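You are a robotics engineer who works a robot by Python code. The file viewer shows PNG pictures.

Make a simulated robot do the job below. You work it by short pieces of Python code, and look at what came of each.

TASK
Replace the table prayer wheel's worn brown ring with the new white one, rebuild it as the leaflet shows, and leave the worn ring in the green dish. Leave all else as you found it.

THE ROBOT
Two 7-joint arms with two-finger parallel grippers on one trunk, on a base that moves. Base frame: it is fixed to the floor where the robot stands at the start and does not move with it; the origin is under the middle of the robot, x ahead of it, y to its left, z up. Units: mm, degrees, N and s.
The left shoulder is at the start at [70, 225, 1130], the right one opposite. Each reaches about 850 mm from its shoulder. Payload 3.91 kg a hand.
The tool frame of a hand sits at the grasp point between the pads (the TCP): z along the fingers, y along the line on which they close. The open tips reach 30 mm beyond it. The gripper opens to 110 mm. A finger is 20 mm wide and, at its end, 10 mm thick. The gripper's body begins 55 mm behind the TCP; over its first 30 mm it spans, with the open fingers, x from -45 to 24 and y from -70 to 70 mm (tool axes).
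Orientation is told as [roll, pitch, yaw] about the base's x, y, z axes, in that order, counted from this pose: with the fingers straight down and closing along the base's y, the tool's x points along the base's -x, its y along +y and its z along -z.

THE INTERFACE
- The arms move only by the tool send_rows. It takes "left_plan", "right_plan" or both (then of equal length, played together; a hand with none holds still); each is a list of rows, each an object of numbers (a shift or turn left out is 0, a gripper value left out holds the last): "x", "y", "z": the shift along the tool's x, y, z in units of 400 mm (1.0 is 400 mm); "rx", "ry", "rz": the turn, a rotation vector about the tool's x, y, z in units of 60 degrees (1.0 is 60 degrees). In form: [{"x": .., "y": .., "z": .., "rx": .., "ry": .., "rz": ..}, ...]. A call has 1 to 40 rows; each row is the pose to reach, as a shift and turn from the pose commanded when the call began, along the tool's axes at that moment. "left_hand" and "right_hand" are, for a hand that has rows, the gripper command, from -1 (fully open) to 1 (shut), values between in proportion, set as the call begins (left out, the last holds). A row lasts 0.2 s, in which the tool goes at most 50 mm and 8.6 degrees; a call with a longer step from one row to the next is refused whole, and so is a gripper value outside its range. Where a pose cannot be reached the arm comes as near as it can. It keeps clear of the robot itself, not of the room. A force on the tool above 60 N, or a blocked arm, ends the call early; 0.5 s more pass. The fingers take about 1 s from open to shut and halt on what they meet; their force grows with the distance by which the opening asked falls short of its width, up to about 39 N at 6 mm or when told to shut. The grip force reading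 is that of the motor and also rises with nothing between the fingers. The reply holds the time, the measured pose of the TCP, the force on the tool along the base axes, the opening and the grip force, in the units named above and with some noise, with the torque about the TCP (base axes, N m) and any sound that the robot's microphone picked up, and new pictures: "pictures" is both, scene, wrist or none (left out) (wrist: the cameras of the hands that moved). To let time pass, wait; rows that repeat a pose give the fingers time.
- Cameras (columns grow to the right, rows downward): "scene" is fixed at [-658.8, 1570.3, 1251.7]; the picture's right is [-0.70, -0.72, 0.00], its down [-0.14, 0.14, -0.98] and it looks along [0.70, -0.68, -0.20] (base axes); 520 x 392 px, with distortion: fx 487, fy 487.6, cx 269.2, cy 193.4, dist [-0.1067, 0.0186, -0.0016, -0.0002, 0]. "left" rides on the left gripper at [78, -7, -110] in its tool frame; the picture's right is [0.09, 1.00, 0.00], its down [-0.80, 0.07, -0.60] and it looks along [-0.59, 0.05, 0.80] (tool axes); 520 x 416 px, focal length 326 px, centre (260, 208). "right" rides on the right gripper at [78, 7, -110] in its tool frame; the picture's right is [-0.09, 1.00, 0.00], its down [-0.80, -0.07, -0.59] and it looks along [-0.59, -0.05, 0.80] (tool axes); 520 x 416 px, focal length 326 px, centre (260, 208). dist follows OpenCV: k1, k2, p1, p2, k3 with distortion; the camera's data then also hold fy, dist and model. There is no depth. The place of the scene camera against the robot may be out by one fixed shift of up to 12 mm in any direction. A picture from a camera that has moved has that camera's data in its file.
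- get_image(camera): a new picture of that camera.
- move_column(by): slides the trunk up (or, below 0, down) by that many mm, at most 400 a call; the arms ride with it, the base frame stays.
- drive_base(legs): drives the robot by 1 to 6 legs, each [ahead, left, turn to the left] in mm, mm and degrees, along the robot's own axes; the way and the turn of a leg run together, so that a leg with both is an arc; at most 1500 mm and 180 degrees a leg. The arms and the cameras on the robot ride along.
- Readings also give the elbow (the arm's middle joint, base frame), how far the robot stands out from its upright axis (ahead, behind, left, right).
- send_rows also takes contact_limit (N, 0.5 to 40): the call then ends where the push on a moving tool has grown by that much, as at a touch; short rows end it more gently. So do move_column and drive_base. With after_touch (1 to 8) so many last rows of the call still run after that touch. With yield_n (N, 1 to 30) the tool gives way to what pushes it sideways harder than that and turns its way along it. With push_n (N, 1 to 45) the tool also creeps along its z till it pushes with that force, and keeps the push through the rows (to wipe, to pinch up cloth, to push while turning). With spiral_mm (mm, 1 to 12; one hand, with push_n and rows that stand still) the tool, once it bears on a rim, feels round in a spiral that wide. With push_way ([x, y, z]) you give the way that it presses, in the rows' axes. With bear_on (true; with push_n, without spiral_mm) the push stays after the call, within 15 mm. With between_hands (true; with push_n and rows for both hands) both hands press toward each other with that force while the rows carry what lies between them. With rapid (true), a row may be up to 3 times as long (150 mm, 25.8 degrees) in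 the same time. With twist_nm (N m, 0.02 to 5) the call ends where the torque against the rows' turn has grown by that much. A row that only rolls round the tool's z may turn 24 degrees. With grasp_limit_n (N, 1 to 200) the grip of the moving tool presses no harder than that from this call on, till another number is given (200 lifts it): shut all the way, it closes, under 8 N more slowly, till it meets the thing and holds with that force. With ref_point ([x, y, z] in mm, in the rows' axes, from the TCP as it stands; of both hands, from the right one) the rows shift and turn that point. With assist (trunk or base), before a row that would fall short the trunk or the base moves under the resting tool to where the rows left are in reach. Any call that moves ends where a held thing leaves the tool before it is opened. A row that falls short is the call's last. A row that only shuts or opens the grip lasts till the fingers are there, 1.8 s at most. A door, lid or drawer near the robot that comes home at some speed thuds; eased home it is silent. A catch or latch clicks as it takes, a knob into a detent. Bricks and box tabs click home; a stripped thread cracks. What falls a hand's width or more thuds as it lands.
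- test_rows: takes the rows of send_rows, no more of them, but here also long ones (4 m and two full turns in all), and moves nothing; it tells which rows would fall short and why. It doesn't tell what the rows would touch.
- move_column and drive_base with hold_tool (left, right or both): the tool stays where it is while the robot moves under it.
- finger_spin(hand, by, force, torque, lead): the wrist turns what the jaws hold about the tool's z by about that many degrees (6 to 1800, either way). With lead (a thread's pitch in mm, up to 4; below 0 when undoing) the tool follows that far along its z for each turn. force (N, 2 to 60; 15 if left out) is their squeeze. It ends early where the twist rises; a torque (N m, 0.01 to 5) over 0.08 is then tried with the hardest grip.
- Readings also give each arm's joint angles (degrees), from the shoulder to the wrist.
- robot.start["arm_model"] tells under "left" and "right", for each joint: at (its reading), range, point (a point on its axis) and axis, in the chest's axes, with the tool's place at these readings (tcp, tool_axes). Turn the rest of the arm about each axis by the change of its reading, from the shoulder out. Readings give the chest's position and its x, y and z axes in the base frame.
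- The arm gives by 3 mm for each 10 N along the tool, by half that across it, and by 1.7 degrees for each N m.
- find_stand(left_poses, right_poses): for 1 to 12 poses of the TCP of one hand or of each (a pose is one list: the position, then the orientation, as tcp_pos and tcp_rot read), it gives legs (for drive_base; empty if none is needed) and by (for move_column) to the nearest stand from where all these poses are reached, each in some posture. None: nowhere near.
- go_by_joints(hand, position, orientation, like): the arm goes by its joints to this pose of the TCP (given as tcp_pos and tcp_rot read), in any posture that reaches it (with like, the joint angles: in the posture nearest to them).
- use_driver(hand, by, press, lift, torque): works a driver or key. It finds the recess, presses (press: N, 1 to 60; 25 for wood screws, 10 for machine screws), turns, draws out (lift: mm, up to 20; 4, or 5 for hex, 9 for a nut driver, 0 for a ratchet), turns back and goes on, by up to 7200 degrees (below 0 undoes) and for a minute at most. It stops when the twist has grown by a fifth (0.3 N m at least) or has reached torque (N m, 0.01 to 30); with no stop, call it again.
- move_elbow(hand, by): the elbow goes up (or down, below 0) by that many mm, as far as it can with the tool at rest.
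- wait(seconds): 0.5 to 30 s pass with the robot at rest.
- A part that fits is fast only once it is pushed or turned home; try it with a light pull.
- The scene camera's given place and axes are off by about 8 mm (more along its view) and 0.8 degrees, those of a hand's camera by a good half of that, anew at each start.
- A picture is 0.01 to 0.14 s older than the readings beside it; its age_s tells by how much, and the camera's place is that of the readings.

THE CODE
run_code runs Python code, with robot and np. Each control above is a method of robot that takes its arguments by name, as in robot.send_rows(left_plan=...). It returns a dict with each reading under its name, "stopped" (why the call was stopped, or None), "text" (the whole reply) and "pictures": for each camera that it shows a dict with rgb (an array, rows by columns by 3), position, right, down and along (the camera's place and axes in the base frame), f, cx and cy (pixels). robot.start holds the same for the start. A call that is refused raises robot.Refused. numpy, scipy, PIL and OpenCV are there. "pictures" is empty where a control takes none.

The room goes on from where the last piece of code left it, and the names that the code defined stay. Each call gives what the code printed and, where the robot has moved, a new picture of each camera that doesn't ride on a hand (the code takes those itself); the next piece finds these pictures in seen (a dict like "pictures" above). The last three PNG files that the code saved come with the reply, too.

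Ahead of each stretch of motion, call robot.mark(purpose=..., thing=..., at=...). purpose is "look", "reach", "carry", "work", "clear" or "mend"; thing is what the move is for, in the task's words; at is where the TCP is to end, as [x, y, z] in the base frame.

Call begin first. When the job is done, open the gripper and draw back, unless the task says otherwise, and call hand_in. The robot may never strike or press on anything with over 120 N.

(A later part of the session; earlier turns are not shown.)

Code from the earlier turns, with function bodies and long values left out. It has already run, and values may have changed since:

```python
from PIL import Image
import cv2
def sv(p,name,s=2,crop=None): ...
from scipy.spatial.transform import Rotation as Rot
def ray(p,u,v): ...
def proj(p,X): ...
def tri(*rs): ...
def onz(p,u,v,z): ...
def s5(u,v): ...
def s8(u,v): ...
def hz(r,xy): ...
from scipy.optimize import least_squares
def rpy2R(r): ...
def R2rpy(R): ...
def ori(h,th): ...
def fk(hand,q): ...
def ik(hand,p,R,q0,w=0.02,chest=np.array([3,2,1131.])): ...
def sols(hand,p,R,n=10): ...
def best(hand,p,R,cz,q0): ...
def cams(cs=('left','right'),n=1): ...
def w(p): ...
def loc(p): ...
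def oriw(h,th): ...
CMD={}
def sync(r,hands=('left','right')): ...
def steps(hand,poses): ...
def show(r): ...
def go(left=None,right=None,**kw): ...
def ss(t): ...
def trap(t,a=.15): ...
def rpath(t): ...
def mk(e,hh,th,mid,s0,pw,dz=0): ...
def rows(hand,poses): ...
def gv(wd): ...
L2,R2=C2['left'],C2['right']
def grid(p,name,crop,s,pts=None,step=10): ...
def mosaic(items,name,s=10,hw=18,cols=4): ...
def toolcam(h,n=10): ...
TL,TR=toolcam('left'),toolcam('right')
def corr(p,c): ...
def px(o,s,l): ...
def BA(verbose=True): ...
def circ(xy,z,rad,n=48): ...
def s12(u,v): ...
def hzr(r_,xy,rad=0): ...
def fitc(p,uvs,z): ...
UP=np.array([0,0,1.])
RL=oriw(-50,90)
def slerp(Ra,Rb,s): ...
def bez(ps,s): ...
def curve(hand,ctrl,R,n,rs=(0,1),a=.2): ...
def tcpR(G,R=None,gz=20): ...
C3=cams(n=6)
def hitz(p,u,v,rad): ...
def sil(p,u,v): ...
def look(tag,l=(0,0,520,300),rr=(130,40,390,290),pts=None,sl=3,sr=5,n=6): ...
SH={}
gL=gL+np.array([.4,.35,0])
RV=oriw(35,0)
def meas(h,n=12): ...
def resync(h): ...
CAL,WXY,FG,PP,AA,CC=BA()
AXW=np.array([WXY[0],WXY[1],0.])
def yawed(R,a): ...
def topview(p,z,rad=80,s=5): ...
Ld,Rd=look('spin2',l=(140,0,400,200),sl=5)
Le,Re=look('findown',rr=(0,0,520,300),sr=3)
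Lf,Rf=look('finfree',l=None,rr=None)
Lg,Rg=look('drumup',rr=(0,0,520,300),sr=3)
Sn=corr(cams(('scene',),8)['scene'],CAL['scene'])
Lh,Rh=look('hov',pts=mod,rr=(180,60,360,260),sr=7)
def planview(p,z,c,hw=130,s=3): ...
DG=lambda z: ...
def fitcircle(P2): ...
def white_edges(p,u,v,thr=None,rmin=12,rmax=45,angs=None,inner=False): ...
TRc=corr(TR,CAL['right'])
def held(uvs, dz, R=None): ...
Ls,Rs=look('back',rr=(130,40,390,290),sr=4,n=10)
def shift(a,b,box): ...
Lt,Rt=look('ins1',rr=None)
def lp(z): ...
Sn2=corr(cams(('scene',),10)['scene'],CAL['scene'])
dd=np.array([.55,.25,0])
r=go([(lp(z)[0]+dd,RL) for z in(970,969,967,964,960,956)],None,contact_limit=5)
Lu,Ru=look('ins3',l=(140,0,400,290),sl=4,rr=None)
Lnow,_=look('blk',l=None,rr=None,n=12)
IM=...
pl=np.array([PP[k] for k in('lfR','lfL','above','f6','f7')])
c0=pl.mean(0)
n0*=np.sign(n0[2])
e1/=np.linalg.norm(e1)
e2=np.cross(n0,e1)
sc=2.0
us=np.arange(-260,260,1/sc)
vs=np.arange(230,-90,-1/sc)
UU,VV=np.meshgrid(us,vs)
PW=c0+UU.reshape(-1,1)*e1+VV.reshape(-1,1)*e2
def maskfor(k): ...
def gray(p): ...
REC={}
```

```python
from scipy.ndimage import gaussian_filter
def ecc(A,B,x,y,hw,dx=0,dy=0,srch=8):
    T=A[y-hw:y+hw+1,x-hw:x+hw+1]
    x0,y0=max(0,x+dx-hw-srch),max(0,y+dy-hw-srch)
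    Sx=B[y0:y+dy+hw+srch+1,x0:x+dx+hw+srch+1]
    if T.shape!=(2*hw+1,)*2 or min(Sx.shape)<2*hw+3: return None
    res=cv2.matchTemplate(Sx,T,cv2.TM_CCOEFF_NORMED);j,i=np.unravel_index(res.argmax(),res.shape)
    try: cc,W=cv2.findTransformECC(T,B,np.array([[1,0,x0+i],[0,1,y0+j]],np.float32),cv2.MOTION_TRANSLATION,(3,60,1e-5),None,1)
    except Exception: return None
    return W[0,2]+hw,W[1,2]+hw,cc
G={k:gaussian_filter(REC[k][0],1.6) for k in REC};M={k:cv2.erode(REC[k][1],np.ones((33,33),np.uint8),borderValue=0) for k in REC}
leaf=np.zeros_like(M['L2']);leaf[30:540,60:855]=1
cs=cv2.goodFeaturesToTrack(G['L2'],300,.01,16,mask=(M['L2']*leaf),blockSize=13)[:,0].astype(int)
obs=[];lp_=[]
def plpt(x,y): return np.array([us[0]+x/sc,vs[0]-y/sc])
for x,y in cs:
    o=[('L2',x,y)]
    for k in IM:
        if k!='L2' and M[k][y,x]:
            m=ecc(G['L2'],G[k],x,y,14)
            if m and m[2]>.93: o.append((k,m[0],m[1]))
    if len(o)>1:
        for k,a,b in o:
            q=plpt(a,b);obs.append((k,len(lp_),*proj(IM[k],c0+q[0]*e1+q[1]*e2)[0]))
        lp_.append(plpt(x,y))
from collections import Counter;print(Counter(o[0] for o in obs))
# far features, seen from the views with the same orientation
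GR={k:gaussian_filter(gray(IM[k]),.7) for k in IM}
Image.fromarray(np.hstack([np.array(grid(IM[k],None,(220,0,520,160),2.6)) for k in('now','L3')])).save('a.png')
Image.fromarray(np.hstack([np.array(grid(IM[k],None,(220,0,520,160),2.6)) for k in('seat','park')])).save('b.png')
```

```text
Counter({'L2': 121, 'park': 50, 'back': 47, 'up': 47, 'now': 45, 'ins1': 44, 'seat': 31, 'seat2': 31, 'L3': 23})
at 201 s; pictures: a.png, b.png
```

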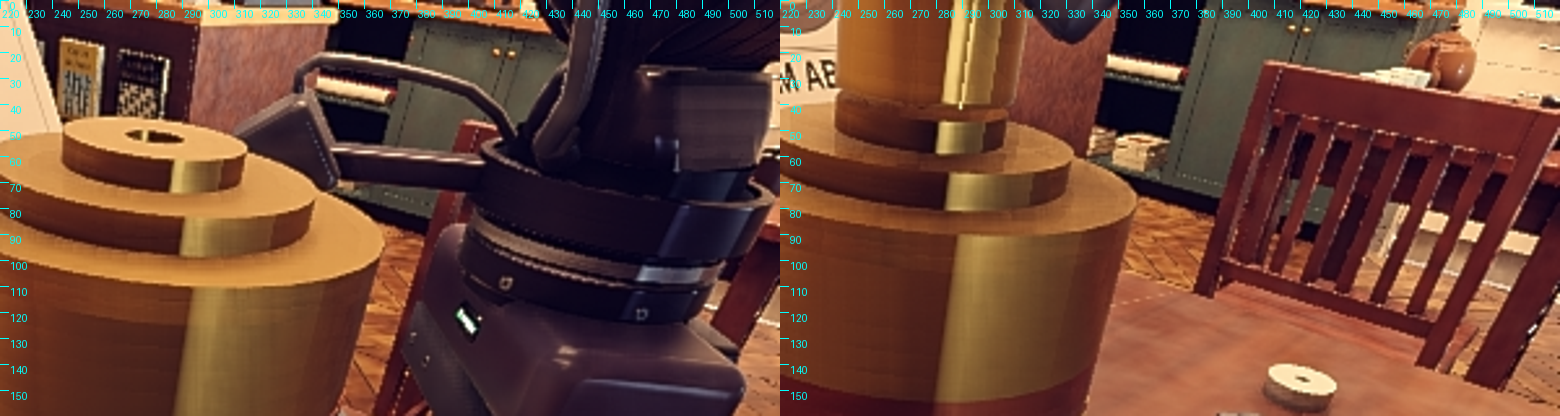

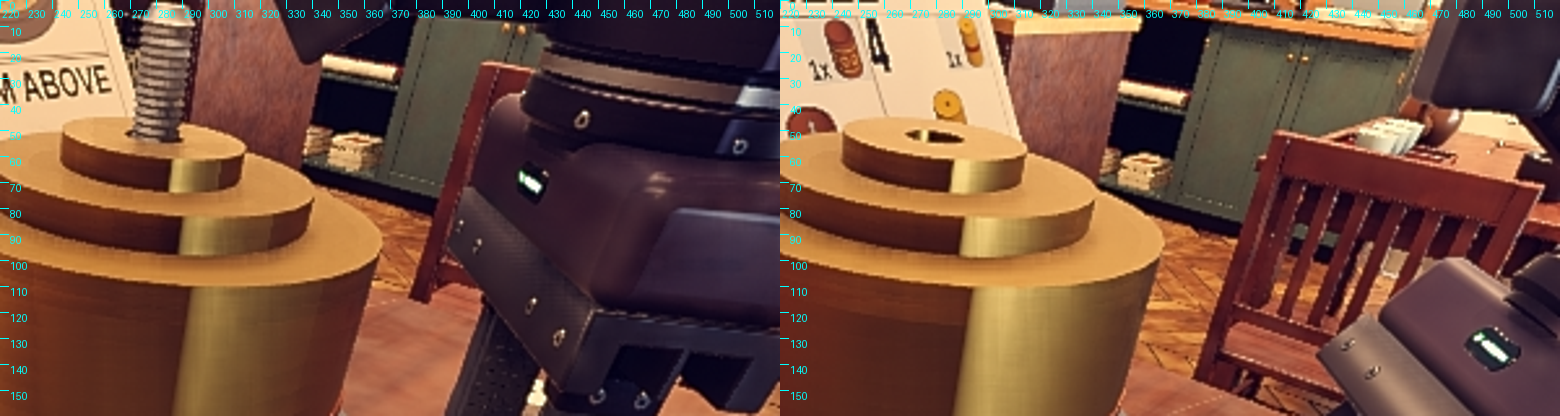

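```python
far=[]
def track(k0,u,v,hw,ks):
    o=[(k0,u+.5,v+.5)]
    for k,(du,dv) in ks.items():
        m=ecc(GR[k0],GR[k],u,v,hw,du,dv,6)
        if m and m[2]>.9: o.append((k,m[0]+.5,m[1]+.5))
    print([(a,round(b,1),round(c,1)) for a,b,c in o]);far.append(o)
track('seat',418,11,6,{'seat2':(0,0),'L3':(0,0),'now':(-3,9),'ins1':(-3,9),'up':(-3,11),'park':(1,11)})
track('seat',369,28,6,{'seat2':(0,0),'L3':(0,0),'now':(-1,8),'ins1':(-1,9),'up':(-2,11),'back':(-2,11),'park':(4,11)})
track('seat',356,58,8,{'seat2':(0,0),'L3':(0,0),'up':(-1,8),'back':(-1,8),'park':(4,9)})
track('seat',410,27,6,{'seat2':(0,0),'L3':(-1,0),'now':(-7,22),'ins1':(-8,23),'up':(-10,29),'back':(-10,29),'park':(2,25)})
track('now',252,24,9,{'ins1':(0,1),'up':(-1,6),'back':(-1,6)})
track('now',276,28,9,{'ins1':(0,1),'up':(-1,6),'back':(-1,6)})
keys=list(IM)
far=[o for o in far if len(o)>2]
X0=[tri(*[ray(IM[k],u,v) for k,u,v in o])[0] for o in far];print(X0)
from scipy.sparse import lil_matrix
def cam(k,x):
    p=dict(IM[k]);Rw=Rot.from_rotvec(np.radians(x[3:])).as_matrix();p['position']=p['position']+x[:3]
    for a in('right','down','along'): p[a]=Rw@p[a]
    return p
nk=len(keys);nl=len(lp_)
ob={k:np.array([o[1:] for o in obs if o[0]==k]) for k in keys}
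def fb(x):
    cs_={k:cam(k,x[6*i:6*i+6]) for i,k in enumerate(keys)};i=6*nk
    a,b,c=x[i:i+3];q=x[i+3:i+3+2*nl].reshape(-1,2);F=x[i+3+2*nl:].reshape(-1,3)
    W=c0+q[:,:1]*e1+q[:,1:]*e2+(c+a*q[:,:1]/100+b*q[:,1:]/100)*n0
    res=[(x[:6*nk].reshape(-1,6)/[.8,.8,.8,.15,.15,.15]).ravel()]
    for k in keys: res.append(((proj(cs_[k],W[ob[k][:,0].astype(int)])-ob[k][:,1:])/(.2 if k=='L2' else .12)).ravel())
    for o,X in zip(far,F):
        for k,u,v in o: res.append((proj(cs_[k],X)[0]-[u,v])/.15)
    return np.concatenate(res)
x0=np.r_[np.zeros(6*nk+3),np.ravel(lp_),np.ravel(X0)]
s=least_squares(fb,x0,loss='soft_l1',x_scale='jac',max_nfev=40);print('rms',np.sqrt(np.mean(s.fun**2)))
def hole(p):
    Mt=np.stack([TL['right'],TL['down'],TL['along']],1);T=corr(TL,CAL['left']);Mt=np.stack([T['right'],T['down'],T['along']],1)
    R=np.stack([p['right'],p['down'],p['along']],1)@np.linalg.inv(Mt);return p['position']-R@T['position']+R@[-25.5,0,6],Rot.from_matrix(R@RL.T).as_rotvec(degrees=True)
for i,k in enumerate(keys):
    h,rv=hole(cam(k,s.x[6*i:6*i+6]));print(k,h.round(2),rv.round(2),'raw',hole(IM[k])[0].round(2))
Cv=np.linalg.pinv(s.jac.T@s.jac);i,j=0,12;print('sd rel',np.sqrt([Cv[i+a,i+a]+Cv[j+a,j+a]-2*Cv[i+a,j+a] for a in range(6)]).round(2))
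```

```text
[('seat', 418.5, 11.5)]
[('seat', 369.5, 28.5), ('seat2', np.float32(369.5), np.float32(28.5)), ('L3', np.float32(371.3), np.float32(28.8)), ('now', np.float32(366.9), np.float32(37.1)), ('back', np.float32(367.2), np.float32(38.5)), ('park', np.float32(373.0), np.float32(38.1))]
[('seat', 356.5, 58.5), ('seat2', np.float32(356.7), np.float32(58.5)), ('L3', np.float32(358.2), np.float32(58.7)), ('up', np.float32(355.6), np.float32(67.4)), ('park', np.float32(360.5), np.float32(66.4))]
[('seat', 410.5, 27.5), ('seat2', np.float32(409.9), np.float32(27.2)), ('L3', np.float32(411.9), np.float32(27.3)), ('up', np.float32(401.3), np.float32(56.9)), ('back', np.float32(401.5), np.float32(57.1)), ('park', np.float32(415.1), np.float32(54.3))]
[('now', 252.5, 24.5), ('ins1', np.float32(252.9), np.float32(23.8)), ('up', np.float32(253.0), np.float32(27.9)), ('back', np.float32(253.0), np.float32(27.9))]
[('now', 276.5, 28.5), ('ins1', np.float32(276.9), np.float32(27.9)), ('up', np.float32(276.9), np.float32(31.8)), ('back', np.float32(276.9), np.float32(31.9))]
[array([ 2991.4, -2783.4,   536.8]), array([ 3094.7, -2819.6,   195. ]), array([1157.2, -605.4,  837.1]), array([2185.4, -592.7,  783.7]), array([2108.2, -719.8,  773.1])]
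rms 0.6552466577597759
seat [432.6  643.12 867.64] [ 0.01  0.11 -0.15] raw [431.92 642.71 867.66]
seat2 [432.58 643.04 867.54] [ 0.04  0.08 -0.15] raw [431.87 642.68 867.63]
now [431.49 642.49 946.22] [-0.07 -0.04 -0.2 ] raw [431.71 642.82 945.75]
ins1 [431.4  642.59 950.62] [ 0.05  0.11 -0.14] raw [431.6  643.1  950.86]
back [432.77 642.33 976.17] [ 0.09  0.12 -0.1 ] raw [433.53 642.48 975.46]
up [432.65 642.73 975.66] [ 0.07  0.13 -0.09] raw [433.85 642.41 976.  ]
park [403.54 785.43 975.79] [ 0.02  0.11 -0.07] raw [402.91 785.17 976.14]
L3 [423.74 647.6  865.82] [-0.13  0.23  0.21] raw [423.53 647.8  865.69]
L2 [388.2  780.17 973.9 ] [ 0.69  1.84 22.2 ] raw [388.61 780.47 974.18]
sd rel [0.26 0.15 0.44 0.05 0.09 0.02]
at 201 s; pictures: none, as the robot has not moved
```

```python
CMD['left']=(lp(969.3)[0]+dd,RL);d2=np.array([1.15,.5,0])
xyL=lp(970)[0]+d2;xyL[2]=0
r=go([(xyL+972*UP,RL),(xyL+972*UP,RL)],None)
r=go([(xyL+z*UP,RL) for z in(971,969,966,962,958)],None,contact_limit=5)
Lv,Rv=look('ins4',l=(140,0,400,290),sl=4,rr=None)
print('lid',shift(Ls,Lv,(215,62,340,115)),'drum',shift(Ls,Lv,(210,195,330,262)))
```

```text
t 201.8 stopped None
left pos [427.1, 646.4, 974.1] loc [498.4  72.8 974.1] rot [72.5, 90.0, -143.6] F [0.0, 0.8, -3.6] T [0.01, 0.03, 0.0] w 57.2 gf 29.3 q [-0.8, 38.8, -11.7, 125.6, -26.7, -2.1, -135.9] el [ 89.  408.3 892.5]
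right pos [455.8, 466.1, 871.7] loc [ 482.4 -109.1  871.7] rot [-0.1, 0.1, -130.7] F [0.0, 0.6, -0.5] T [0.01, 0.0, 0.02] w 42.0 gf 0.1 q [113.0, 26.5, -118.0, 100.6, -69.0, 16.7, -52.9] el [ 327.8 -342.5 1227.7]
>> left joints allow a turn about the tool's z of: [40.0, -320.0]
t 203.2 stopped stopped in row 4 (left hand): the force on the tool changed by as much as was asked; the commanded pose now lies on the row's line, as far along as the tool got
left pos [428.7, 647.7, 971.8] loc [500.3  73.6 971.8] rot [165.8, 89.8, -50.4] F [-0.5, -0.5, -2.5] T [-0.03, 0.01, 0.02] w 57.2 gf 30.4 q [-1.0, 38.8, -11.9, 125.3, -26.4, -1.8, -136.3] el [ 89.  408.3 892.5]
right pos [455.7, 466.1, 871.5] loc [ 482.3 -109.1  871.5] rot [-0.1, 0.1, -130.7] F [0.5, 0.4, -1.5] T [-0.02, -0.02, 0.01] w 42.0 gf 0.3 q [113.0, 26.5, -118.1, 100.6, -69.0, 16.7, -52.9] el [ 327.8 -342.5 1227.7]
>> left joints allow a turn about the tool's z of: [40.0, -320.0]
>> stopped in row 4 (left hand): the force on the tool changed by as much as was asked; the commanded pose now lies on the row's line, as far along as the tool got
lid (array([-0.03,  0.06]), 0.984) drum (array([ 0.17, -0.09]), 0.965)
at 203 s; pictures: scene, l.png
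```

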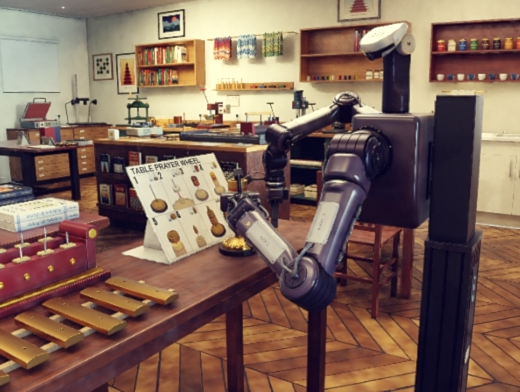

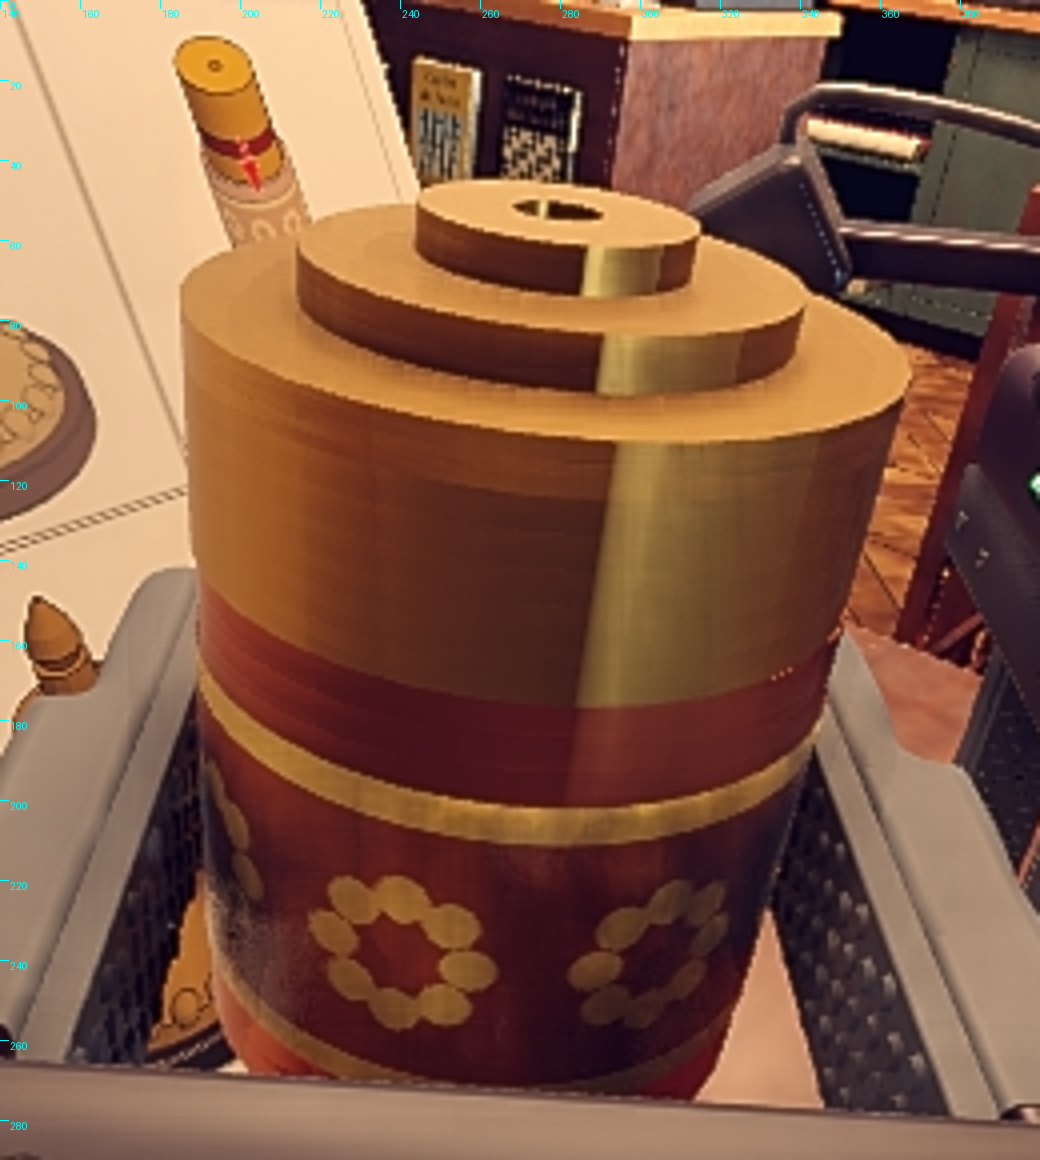

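```python
fr=[('grip',SH['grip']['left']),('pull',SH['x']['left']),('top',SH['top']['left']),('spin1',SH['spin1']['left']),('findown',SH['findown']['left']),('up',SH['drumup']['left']),('now',SH['ins4']['left'])]
for n_,p in fr: print(n_,'lid',shift(fr[0][1],p,(230,66,330,112))[0],'seam',shift(fr[0][1],p,(215,160,320,186))[0],'flower',shift(fr[0][1],p,(215,215,320,258))[0])
Image.fromarray(np.vstack([np.hstack([np.array(grid(p,None,b,8)) for _,p in fr]) for b in((178,130,204,170),(335,140,361,180))])).save('a.png')
grid(Lh,'b.png',(365,160,405,200),22);grid(Le,'c.png',(255,0,305,62),16)
print('thread end',sil(Lh,380,190),'tip',sil(Lh,386.3,170),'thread r',sil(Le,273.3,25),sil(Le,292.7,25),'shaft r',[np.linalg.norm(onz(Rh,u,v,880)[:2]-WXY).round(2) for u,v in((263.3,152),(273.3,151))])
```

```text
grip lid [ 0.01 -0.  ] seam [ 0.01 -0.01] flower [-0.   -0.01]
pull lid [-1.36  0.15] seam [-1.    0.46] flower [-0.06 -0.07]
top lid [ 0.17 -0.24] seam [-0.48  0.17] flower [-0.09 -0.05]
spin1 lid [ 0.11 -0.07] seam [-0.21 -0.1 ] flower [ 0.01 -0.14]
findown lid [-0.21 -0.93] seam [-0.04 -0.12] flower [ 0.12 -0.14]
up lid [ 0.01 -0.81] seam [-0.21  0.18] flower [-0.08 -0.21]
now lid [ 0.01 -0.73] seam [0.03 0.27] flower [ 0.22 -0.08]
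thread end (np.float64(0.5), np.float64(943.6)) tip (np.float64(0.1), np.float64(961.6)) thread r (np.float64(2.5), np.float64(954.3)) (np.float64(3.2), np.float64(954.8)) shaft r [np.float64(2.92), np.float64(3.25)]
at 203 s; pictures: a.png, b.png, c.png
```

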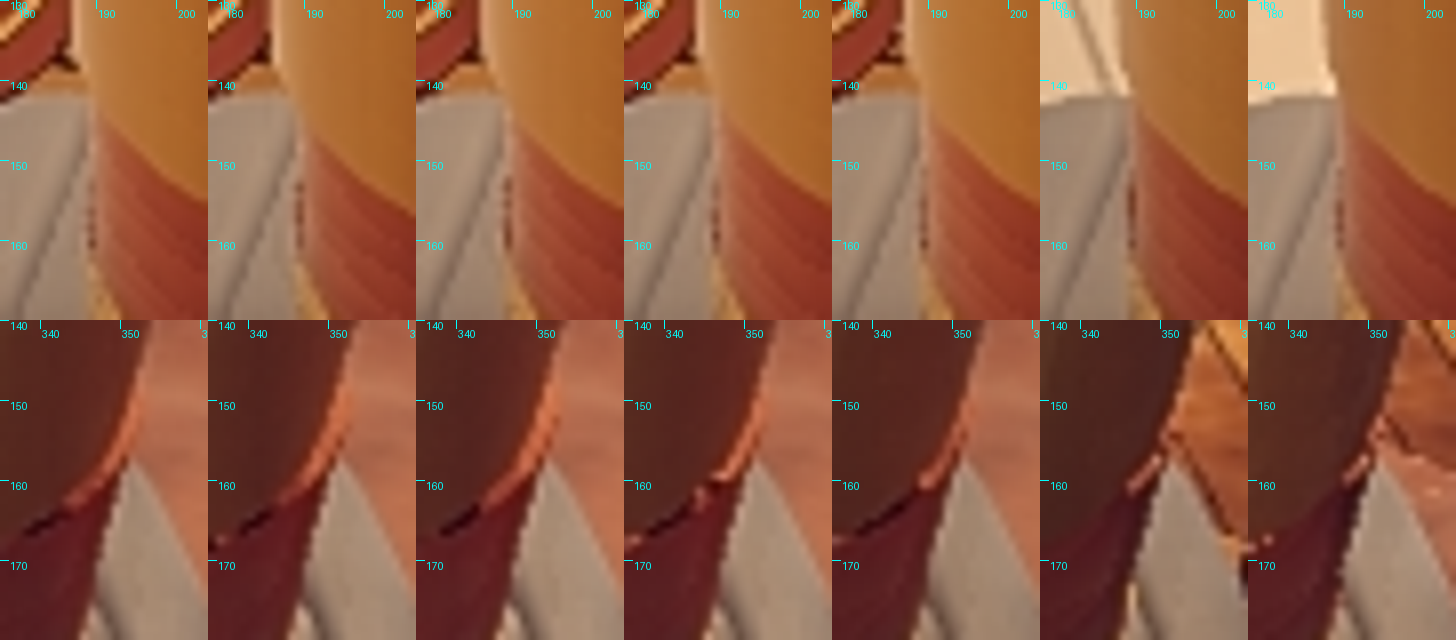

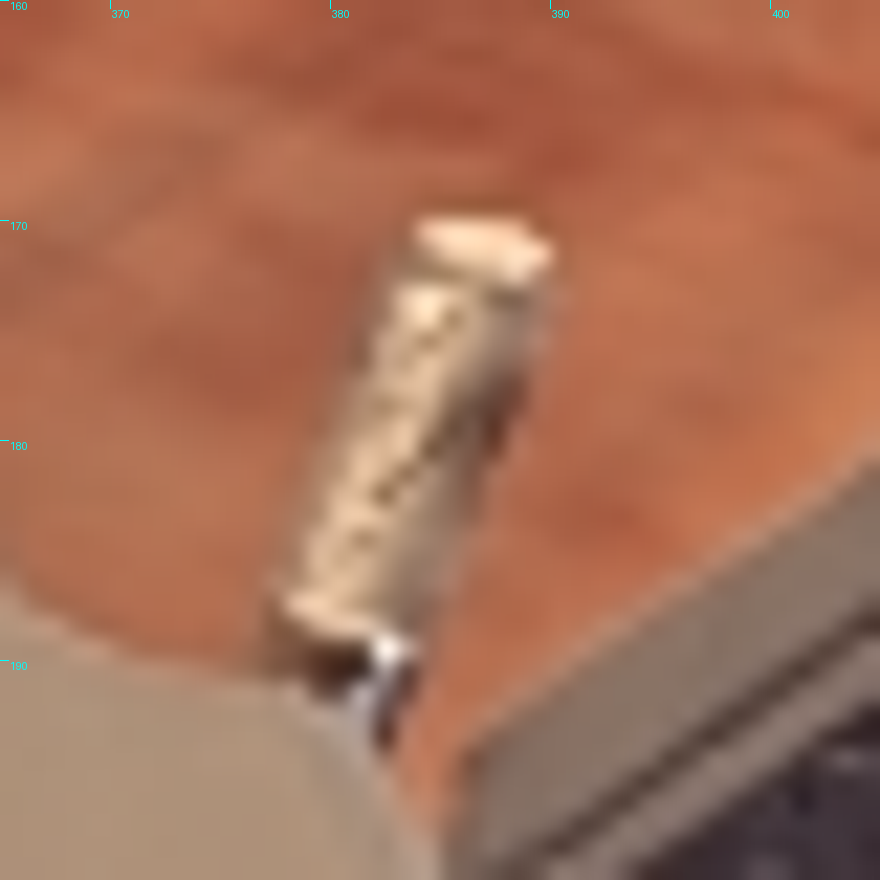

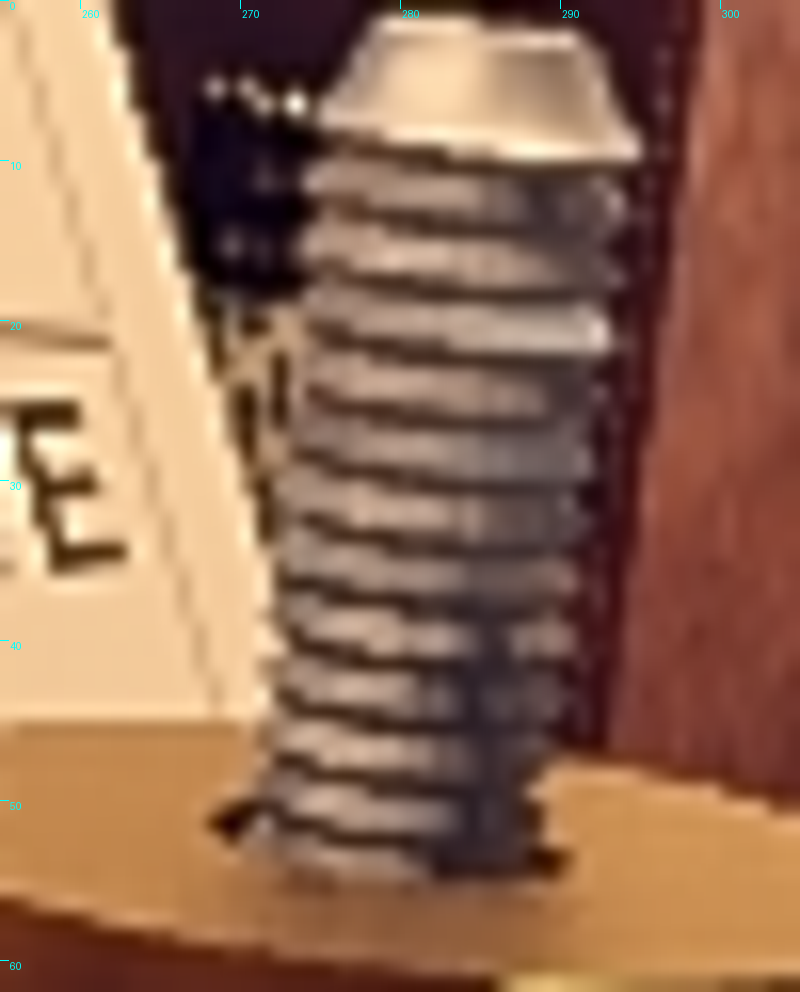

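```python
xs=s.x;i=6*nk;a_,b_,c_=xs[i:i+3];q=xs[i+3:i+3+2*nl].reshape(-1,2);FAR=xs[i+3+2*nl:].reshape(-1,3)
WL=c0+q[:,:1]*e1+q[:,1:]*e2+(c_+a_*q[:,:1]/100+b_*q[:,1:]/100)*n0
pnow=cam('now',xs[12:18])
def relpose(p,ref=pnow,refk='now'):
    g0,g1=GR[refk],gaussian_filter(gray(p),.7);P3=[];U=[]
    pts=[WL[int(j)] for j in ob[refk][:,0]]+[FAR[0],FAR[3],FAR[4]]
    for X in pts:
        u,v=proj(ref,X)[0];m=ecc(g0,g1,int(u),int(v),7,0,0,6)
        if m and m[2]>.95: P3.append(X);U.append((u+m[0]-int(u),v+m[1]-int(v)))
    def mk_(x):
        o=dict(ref);Rw=Rot.from_rotvec(np.radians(x[3:])).as_matrix();o['position']=o['position']+x[:3]
        for a in('right','down','along'): o[a]=Rw@o[a]
        return o
    t=least_squares(lambda x:np.r_[((proj(mk_(x),P3)-U)/.1).ravel(),x[3:]/.2],np.zeros(6),loss='soft_l1')
    return [z.round(2) for z in hole(mk_(t.x))],len(U),np.sqrt(np.mean(t.fun**2)).round(2)
for k in('ins2','ins3','ins4'): print(k,relpose(SH[k]['left']))
```

```text
ins2 ([array([431.65, 642.46, 946.09]), array([ 0.05,  0.1 , -0.13])], 45, np.float64(2.16))
ins3 ([array([431.48, 642.49, 946.22]), array([-0.07, -0.04, -0.2 ])], 48, np.float64(0.07))
ins4 ([array([432.53, 643.88, 946.22]), array([-0.1 , -0.02, -0.2 ])], 48, np.float64(0.75))
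at 203 s; pictures: none, as the robot has not moved
```

```python
robot.mark(purpose='work',thing='drum with scroll and lid',at=gL.round(0).tolist())
r=robot.send_rows(left_plan=[dict(x=0.,y=0.,z=0.)]*3,push_n=8,spiral_mm=2,push_way=[-1,0,0])
show(r)
Lw,Rw_=look('spiral',l=(140,0,400,290),sl=4,rr=None)
print('lid',shift(Ls,Lw,(215,62,340,115)),'drum',shift(Ls,Lw,(210,195,330,262)))
```

```text
t 211.5 stopped stopped in row 3 (left hand): it sank and bears again, or is held from two sides; the commanded pose is now the measured one
left pos [426.6, 646.6, 893.1] loc [498.   73.1 893.1] rot [-107.2, 89.2, 36.7] F [-0.4, 0.7, -1.5] T [-0.03, 0.06, 0.01] w 57.2 gf 29.6 q [-5.4, 37.1, -17.2, 116.6, -21.1, 6.5, -147.5] el [ 71.4 399.7 882.4]
right pos [455.7, 466.2, 871.5] loc [ 482.3 -109.   871.5] rot [-0.1, 0.1, -130.7] F [0.6, -0.1, 0.9] T [-0.01, -0.01, 0.03] w 42.0 gf 0.1 q [113.0, 26.4, -118.1, 100.5, -69.0, 16.8, -53.0] el [ 327.8 -342.5 1227.7]
>> left joints allow a turn about the tool's z of: [30.0, -300.0]
>> the left tool went since the first touch: [-0.3, -0.4, -78.1]
>> stopped in row 3 (left hand): it sank and bears again, or is held from two sides; the commanded pose is now the measured one
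lid (array([-0.85, -0.19]), 0.978) drum (array([0.25, 0.5 ]), 0.941)
at 212 s; pictures: scene, l.png
```

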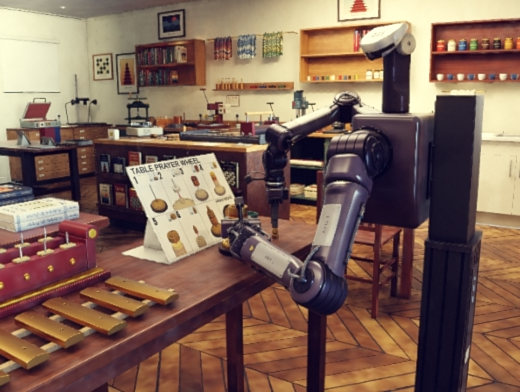

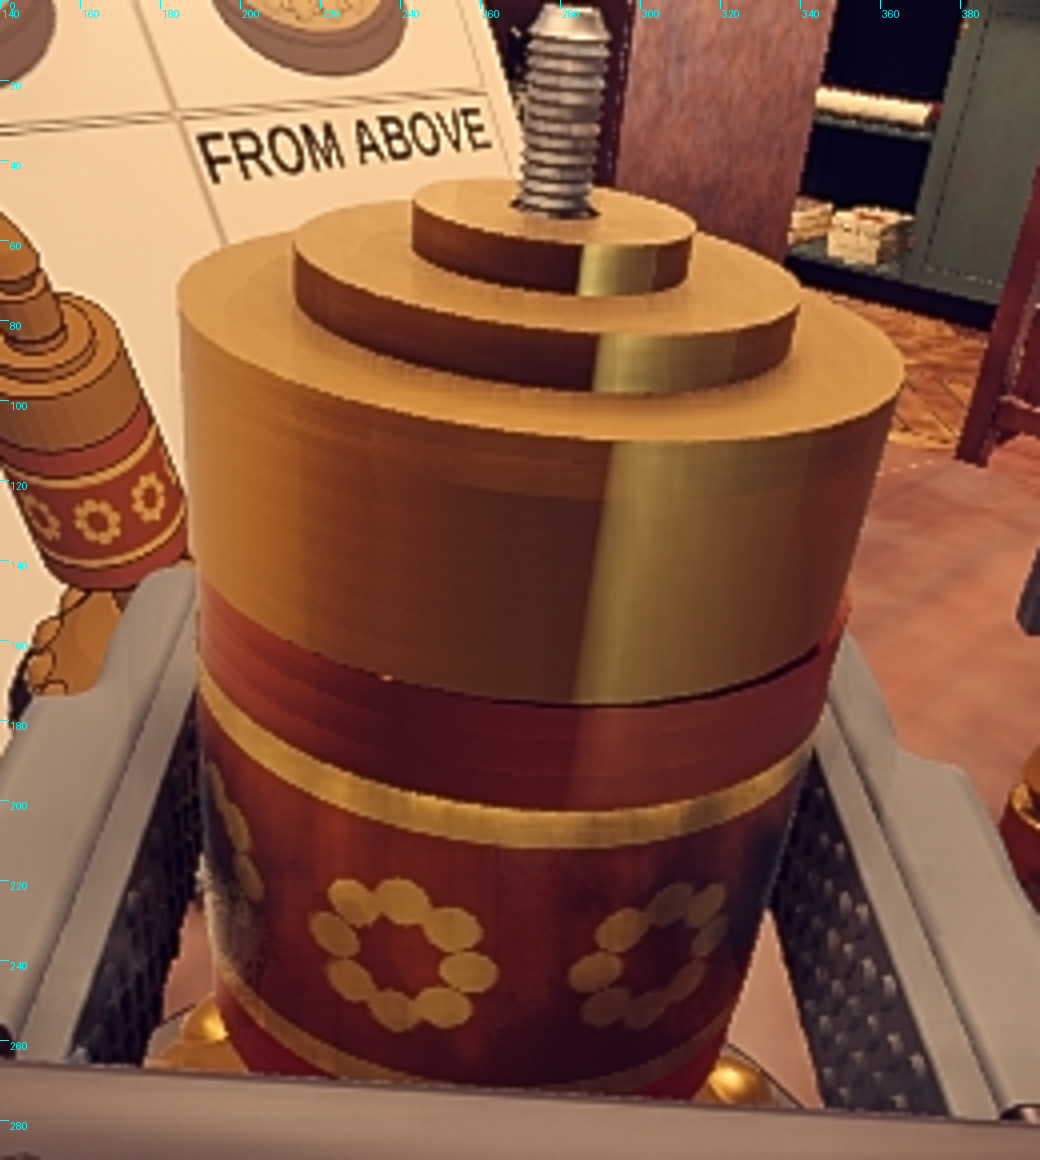

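```python
pm,Rm,_=meas('left',1);print(pm,Rot.from_matrix(Rm@RL.T).as_rotvec(degrees=True).round(2),Rot.from_matrix(rpy2R(r['left_tcp_rot'])@RL.T).as_rotvec(degrees=True).round(2))
CMD['left']=((pm+np.array(r['left_tcp_pos']))/2,slerp(Rm,rpy2R(r['left_tcp_rot']),.5))
def intool(u,v,z):
    o,d=ray(TRc,u,v);return o+d*(z-o[2])/d[2]
_,Rs2=look('finhov',l=None,rr=(230,110,300,190),sr=10)
# tip height from the view in which the finial was held on the axis
for zt_ in(-3,-4,-5,-6): print('held',zt_,intool(264.7,217.2,zt_).round(2),'free',intool(267.2,218.7,zt_-1.2).round(2),'now',intool(263.75,175.5,zt_+36.2).round(2))
```

```text
[426.67463564 647.50475355 894.70180169] [ 0.43 -0.62 -0.14] [ 0.48 -0.64 -0.2 ]
held -3 [-1.17 -0.46 -3.  ] free [-1.12  0.59 -4.2 ] now [-2.01 -0.74 33.2 ]
held -4 [-0.39 -0.41 -4.  ] free [-0.34  0.63 -5.2 ] now [-1.42 -0.7  32.2 ]
held -5 [ 0.38 -0.36 -5.  ] free [ 0.45  0.67 -6.2 ] now [-0.83 -0.66 31.2 ]
held -6 [ 1.16 -0.31 -6.  ] free [ 1.23  0.71 -7.2 ] now [-0.24 -0.62 30.2 ]
at 212 s; pictures: r.png
```

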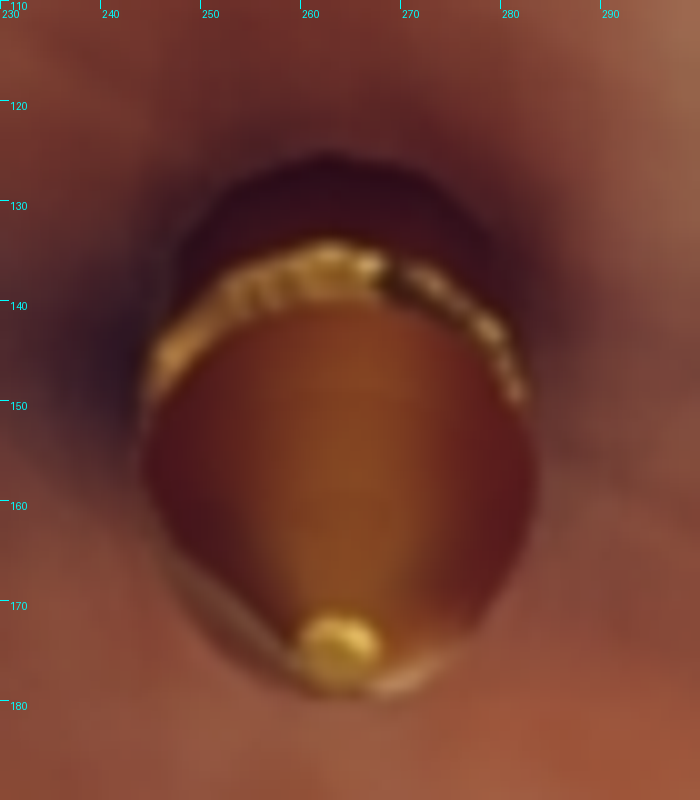

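```python
p0=CMD['right'][0];gF=p0+RV@np.array([-1.2,-.3,0]);gF[2]=834.8
robot.mark(purpose='reach',thing='finial',at=gF.round(0).tolist())
gL3=np.array([426.9,646.9,893.0])
r=go(curve('left',[gL3],RL,5),curve('right',[gF],RV,5,a=.35))
r=go(None,[CMD['right']]*3,right_hand=1,grasp_limit_n=22)
Lx,Rx=look('fingrip',l=(140,0,400,290),sl=4,rr=(220,130,310,240),sr=9)
print(shift(Re,Rx,(252,205,277,228)),shift(Re,Rx,(245,158,285,178)))
```

```text
t 212.8 stopped None
left pos [426.8, 646.8, 893.0] loc [498.2  73.2 893. ] rot [-124.9, 89.7, 19.0] F [0.5, 1.1, 1.7] T [0.01, 0.05, 0.0] w 57.2 gf 29.8 q [-5.4, 37.1, -17.1, 116.6, -21.2, 6.4, -146.9] el [ 71.4 399.7 882.4]
right pos [455.8, 465.2, 834.6] loc [ 482.1 -110.   834.6] rot [-0.1, 0.1, -130.7] F [0.3, 0.1, 0.6] T [-0.01, 0.0, 0.0] w 42.0 gf 0.3 q [108.7, 25.8, -119.8, 99.5, -66.0, 12.8, -53.1] el [ 338.8 -339.2 1209.8]
>> left joints allow a turn about the tool's z of: [30.0, -290.0]
>> right joints allow a turn about the tool's z of: [230.0, -130.0]
t 214.9 stopped None
left pos [426.8, 646.6, 893.0] loc [498.2  73.  893. ] rot [-121.1, 89.7, 22.8] F [0.7, 0.1, 2.9] T [0.0, 0.08, 0.02] w 57.2 gf 29.8 q [-5.4, 37.1, -17.1, 116.6, -21.2, 6.3, -146.9] el [ 71.4 399.7 882.4]
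right pos [455.6, 464.3, 836.3] loc [ 481.7 -110.8  836.3] rot [-0.1, 0.0, -130.7] F [-0.3, -0.7, -0.1] T [0.03, -0.04, 0.01] w 22.0 gf 23.2 q [108.7, 25.9, -119.7, 99.5, -66.1, 12.9, -53.2] el [ 337.6 -337.2 1208.7]
>> right joints allow a turn about the tool's z of: [230.0, -130.0]
(array([1.08, 1.38]), 0.984) (array([0.59, 1.57]), 0.961)
at 215 s; pictures: scene, l.png, r.png
```

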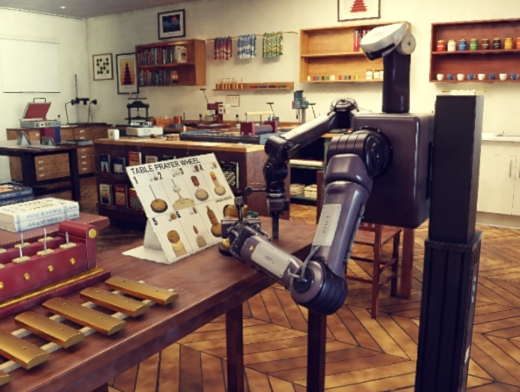

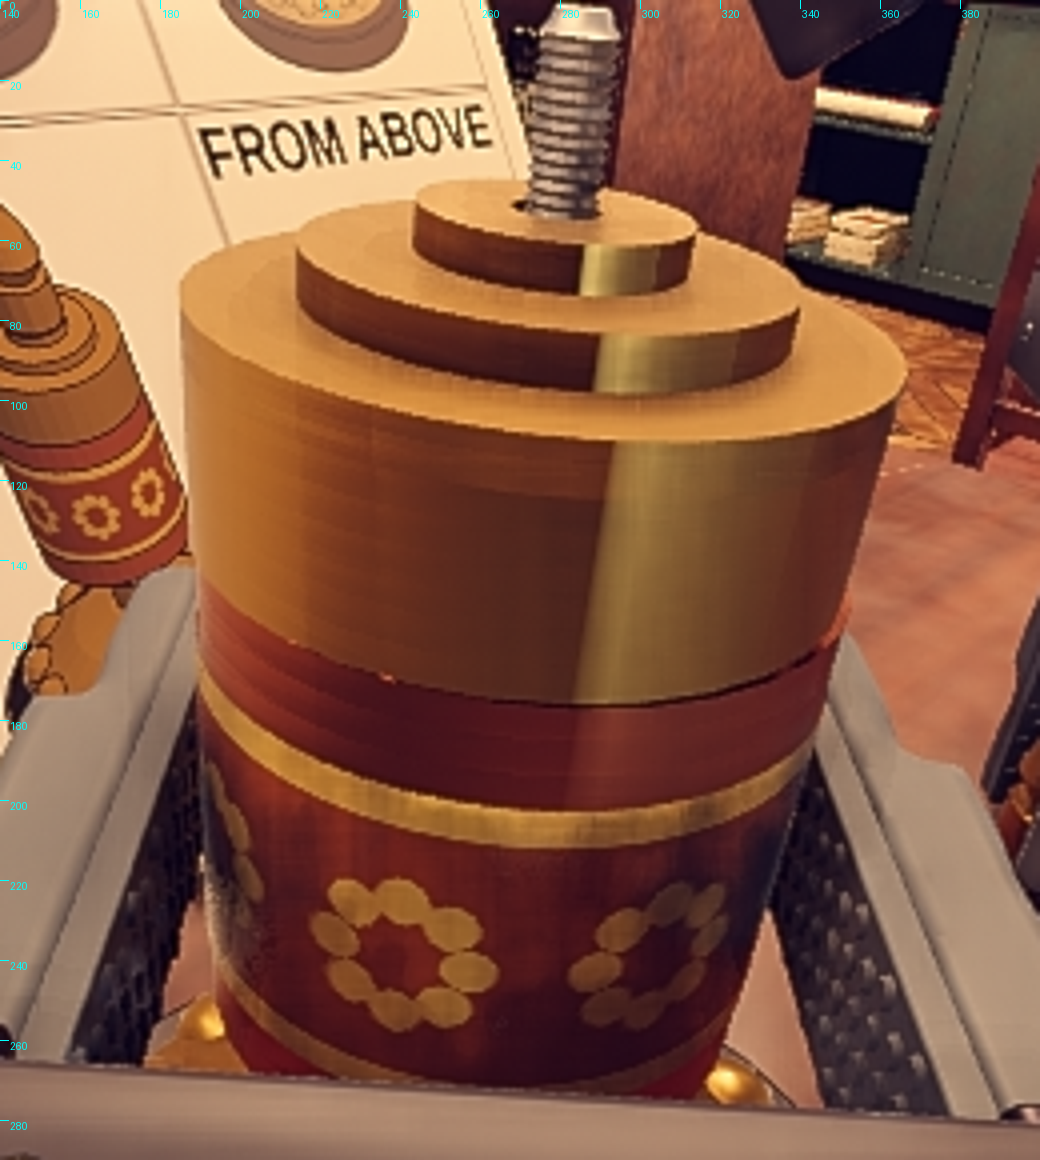

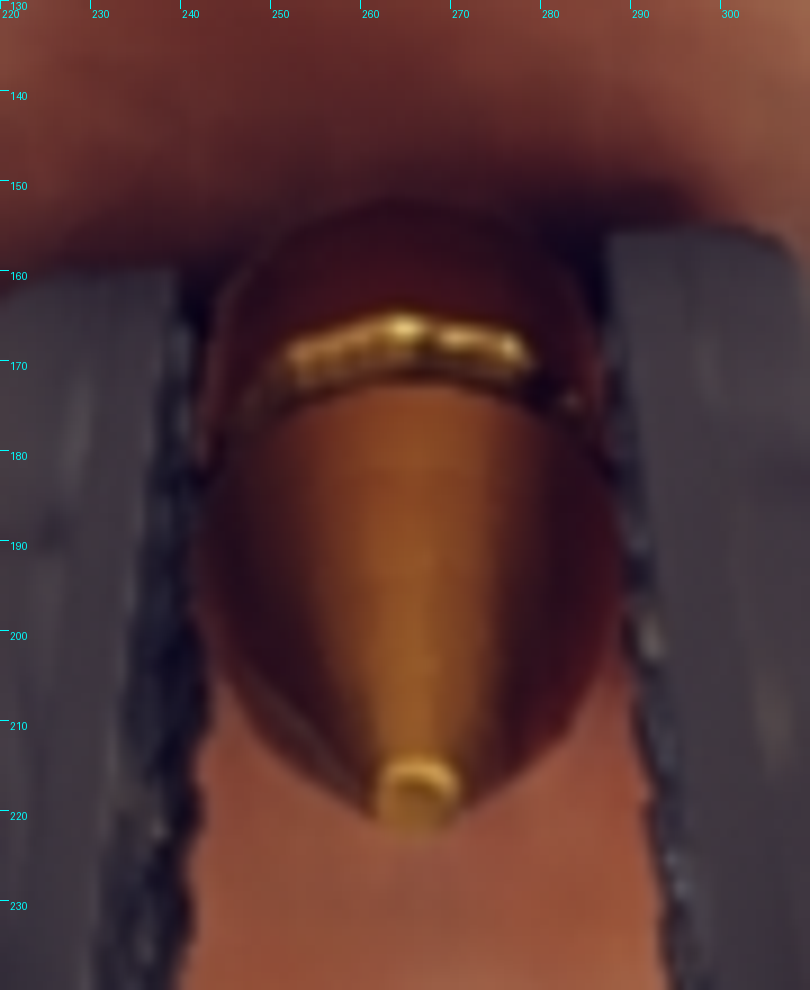

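```python
RS=rpy2R([0,0,-5.5]);hovF=AXW+999.5*UP
p0,Ra=CMD['right'];N=22
RP=curve('right',[p0+125*UP,p0+225*UP,hovF+60*UP,hovF+28*UP,hovF],RS,N,(0,1),a=.25)
RP=[(p,slerp(Ra,RS,trap(((i+1)/N-.06)/.85,.12))) for i,(p,_) in enumerate(RP)]
print(steps('right',RP),[loc(p).round(0).tolist() for p,_ in RP[8:]])
print(robot.test_rows(right_plan=rows('right',RP))['text'])
robot.mark(purpose='carry',thing='finial',at=(AXW+988*UP).round(0).tolist())
r=go(None,RP)
Ly,Ry=look('finover',l=(230,0,340,80),sl=9,rr=(170,30,370,240),sr=6,pts=np.vstack([circ(WXY,z,rad) for z,rad in [(939.8,29.1),(817,61.4),(944,20)]]))
pm,Rm,_=meas('right',1);print('meas-cmd',(pm-CMD['right'][0]).round(2),Rot.from_matrix(Rm@CMD['right'][1].T).as_rotvec(degrees=True).round(2),'read-cmd',(np.array(r['right_tcp_pos'])-CMD['right'][0]).round(2))
grid(Rd,'a.png',(170,30,370,240),6,proj(Rd,np.vstack([circ(WXY,z,rad) for z,rad in [(939.8,29.1),(817,61.4),(944,20)]])))
```

```text
(np.float64(20.837913176996963), np.float64(7.620320855614999)) [[483.0, -92.0, 963.0], [484.0, -83.0, 981.0], [486.0, -70.0, 998.0], [487.0, -55.0, 1012.0], [490.0, -37.0, 1023.0], [492.0, -18.0, 1031.0], [494.0, 2.0, 1036.0], [497.0, 23.0, 1037.0], [499.0, 42.0, 1034.0], [501.0, 58.0, 1026.0], [502.0, 66.0, 1016.0], [502.0, 68.0, 1007.0], [502.0, 68.0, 1001.0], [502.0, 68.0, 1000.0]]
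every row is in reach
t 219.4 stopped None
left pos [426.8, 646.7, 893.0] loc [498.2  73.1 893. ] rot [-136.8, 89.7, 7.3] F [0.9, 0.0, 2.9] T [-0.03, 0.0, 0.01] w 57.2 gf 30.1 q [-5.3, 37.0, -17.2, 116.6, -21.2, 6.3, -147.0] el [ 71.4 399.7 882.4]
right pos [431.6, 642.9, 1001.6] loc [ 502.    68.3 1001.6] rot [0.0, -0.1, -5.5] F [-0.3, -0.1, -1.0] T [0.02, 0.05, -0.03] w 22.0 gf 23.0 q [132.2, -8.8, -124.4, 75.4, -59.9, 50.0, -165.5] el [ 296.6 -163.3 1317. ]
>> right joints allow a turn about the tool's z of: [350.0, -20.0]
meas-cmd [-0.19  0.02  2.43] [-0.04 -0.01  0.04] read-cmd [-0.1  -0.22  2.1 ]
at 219 s; pictures: scene, l.png, r.png, a.png
```

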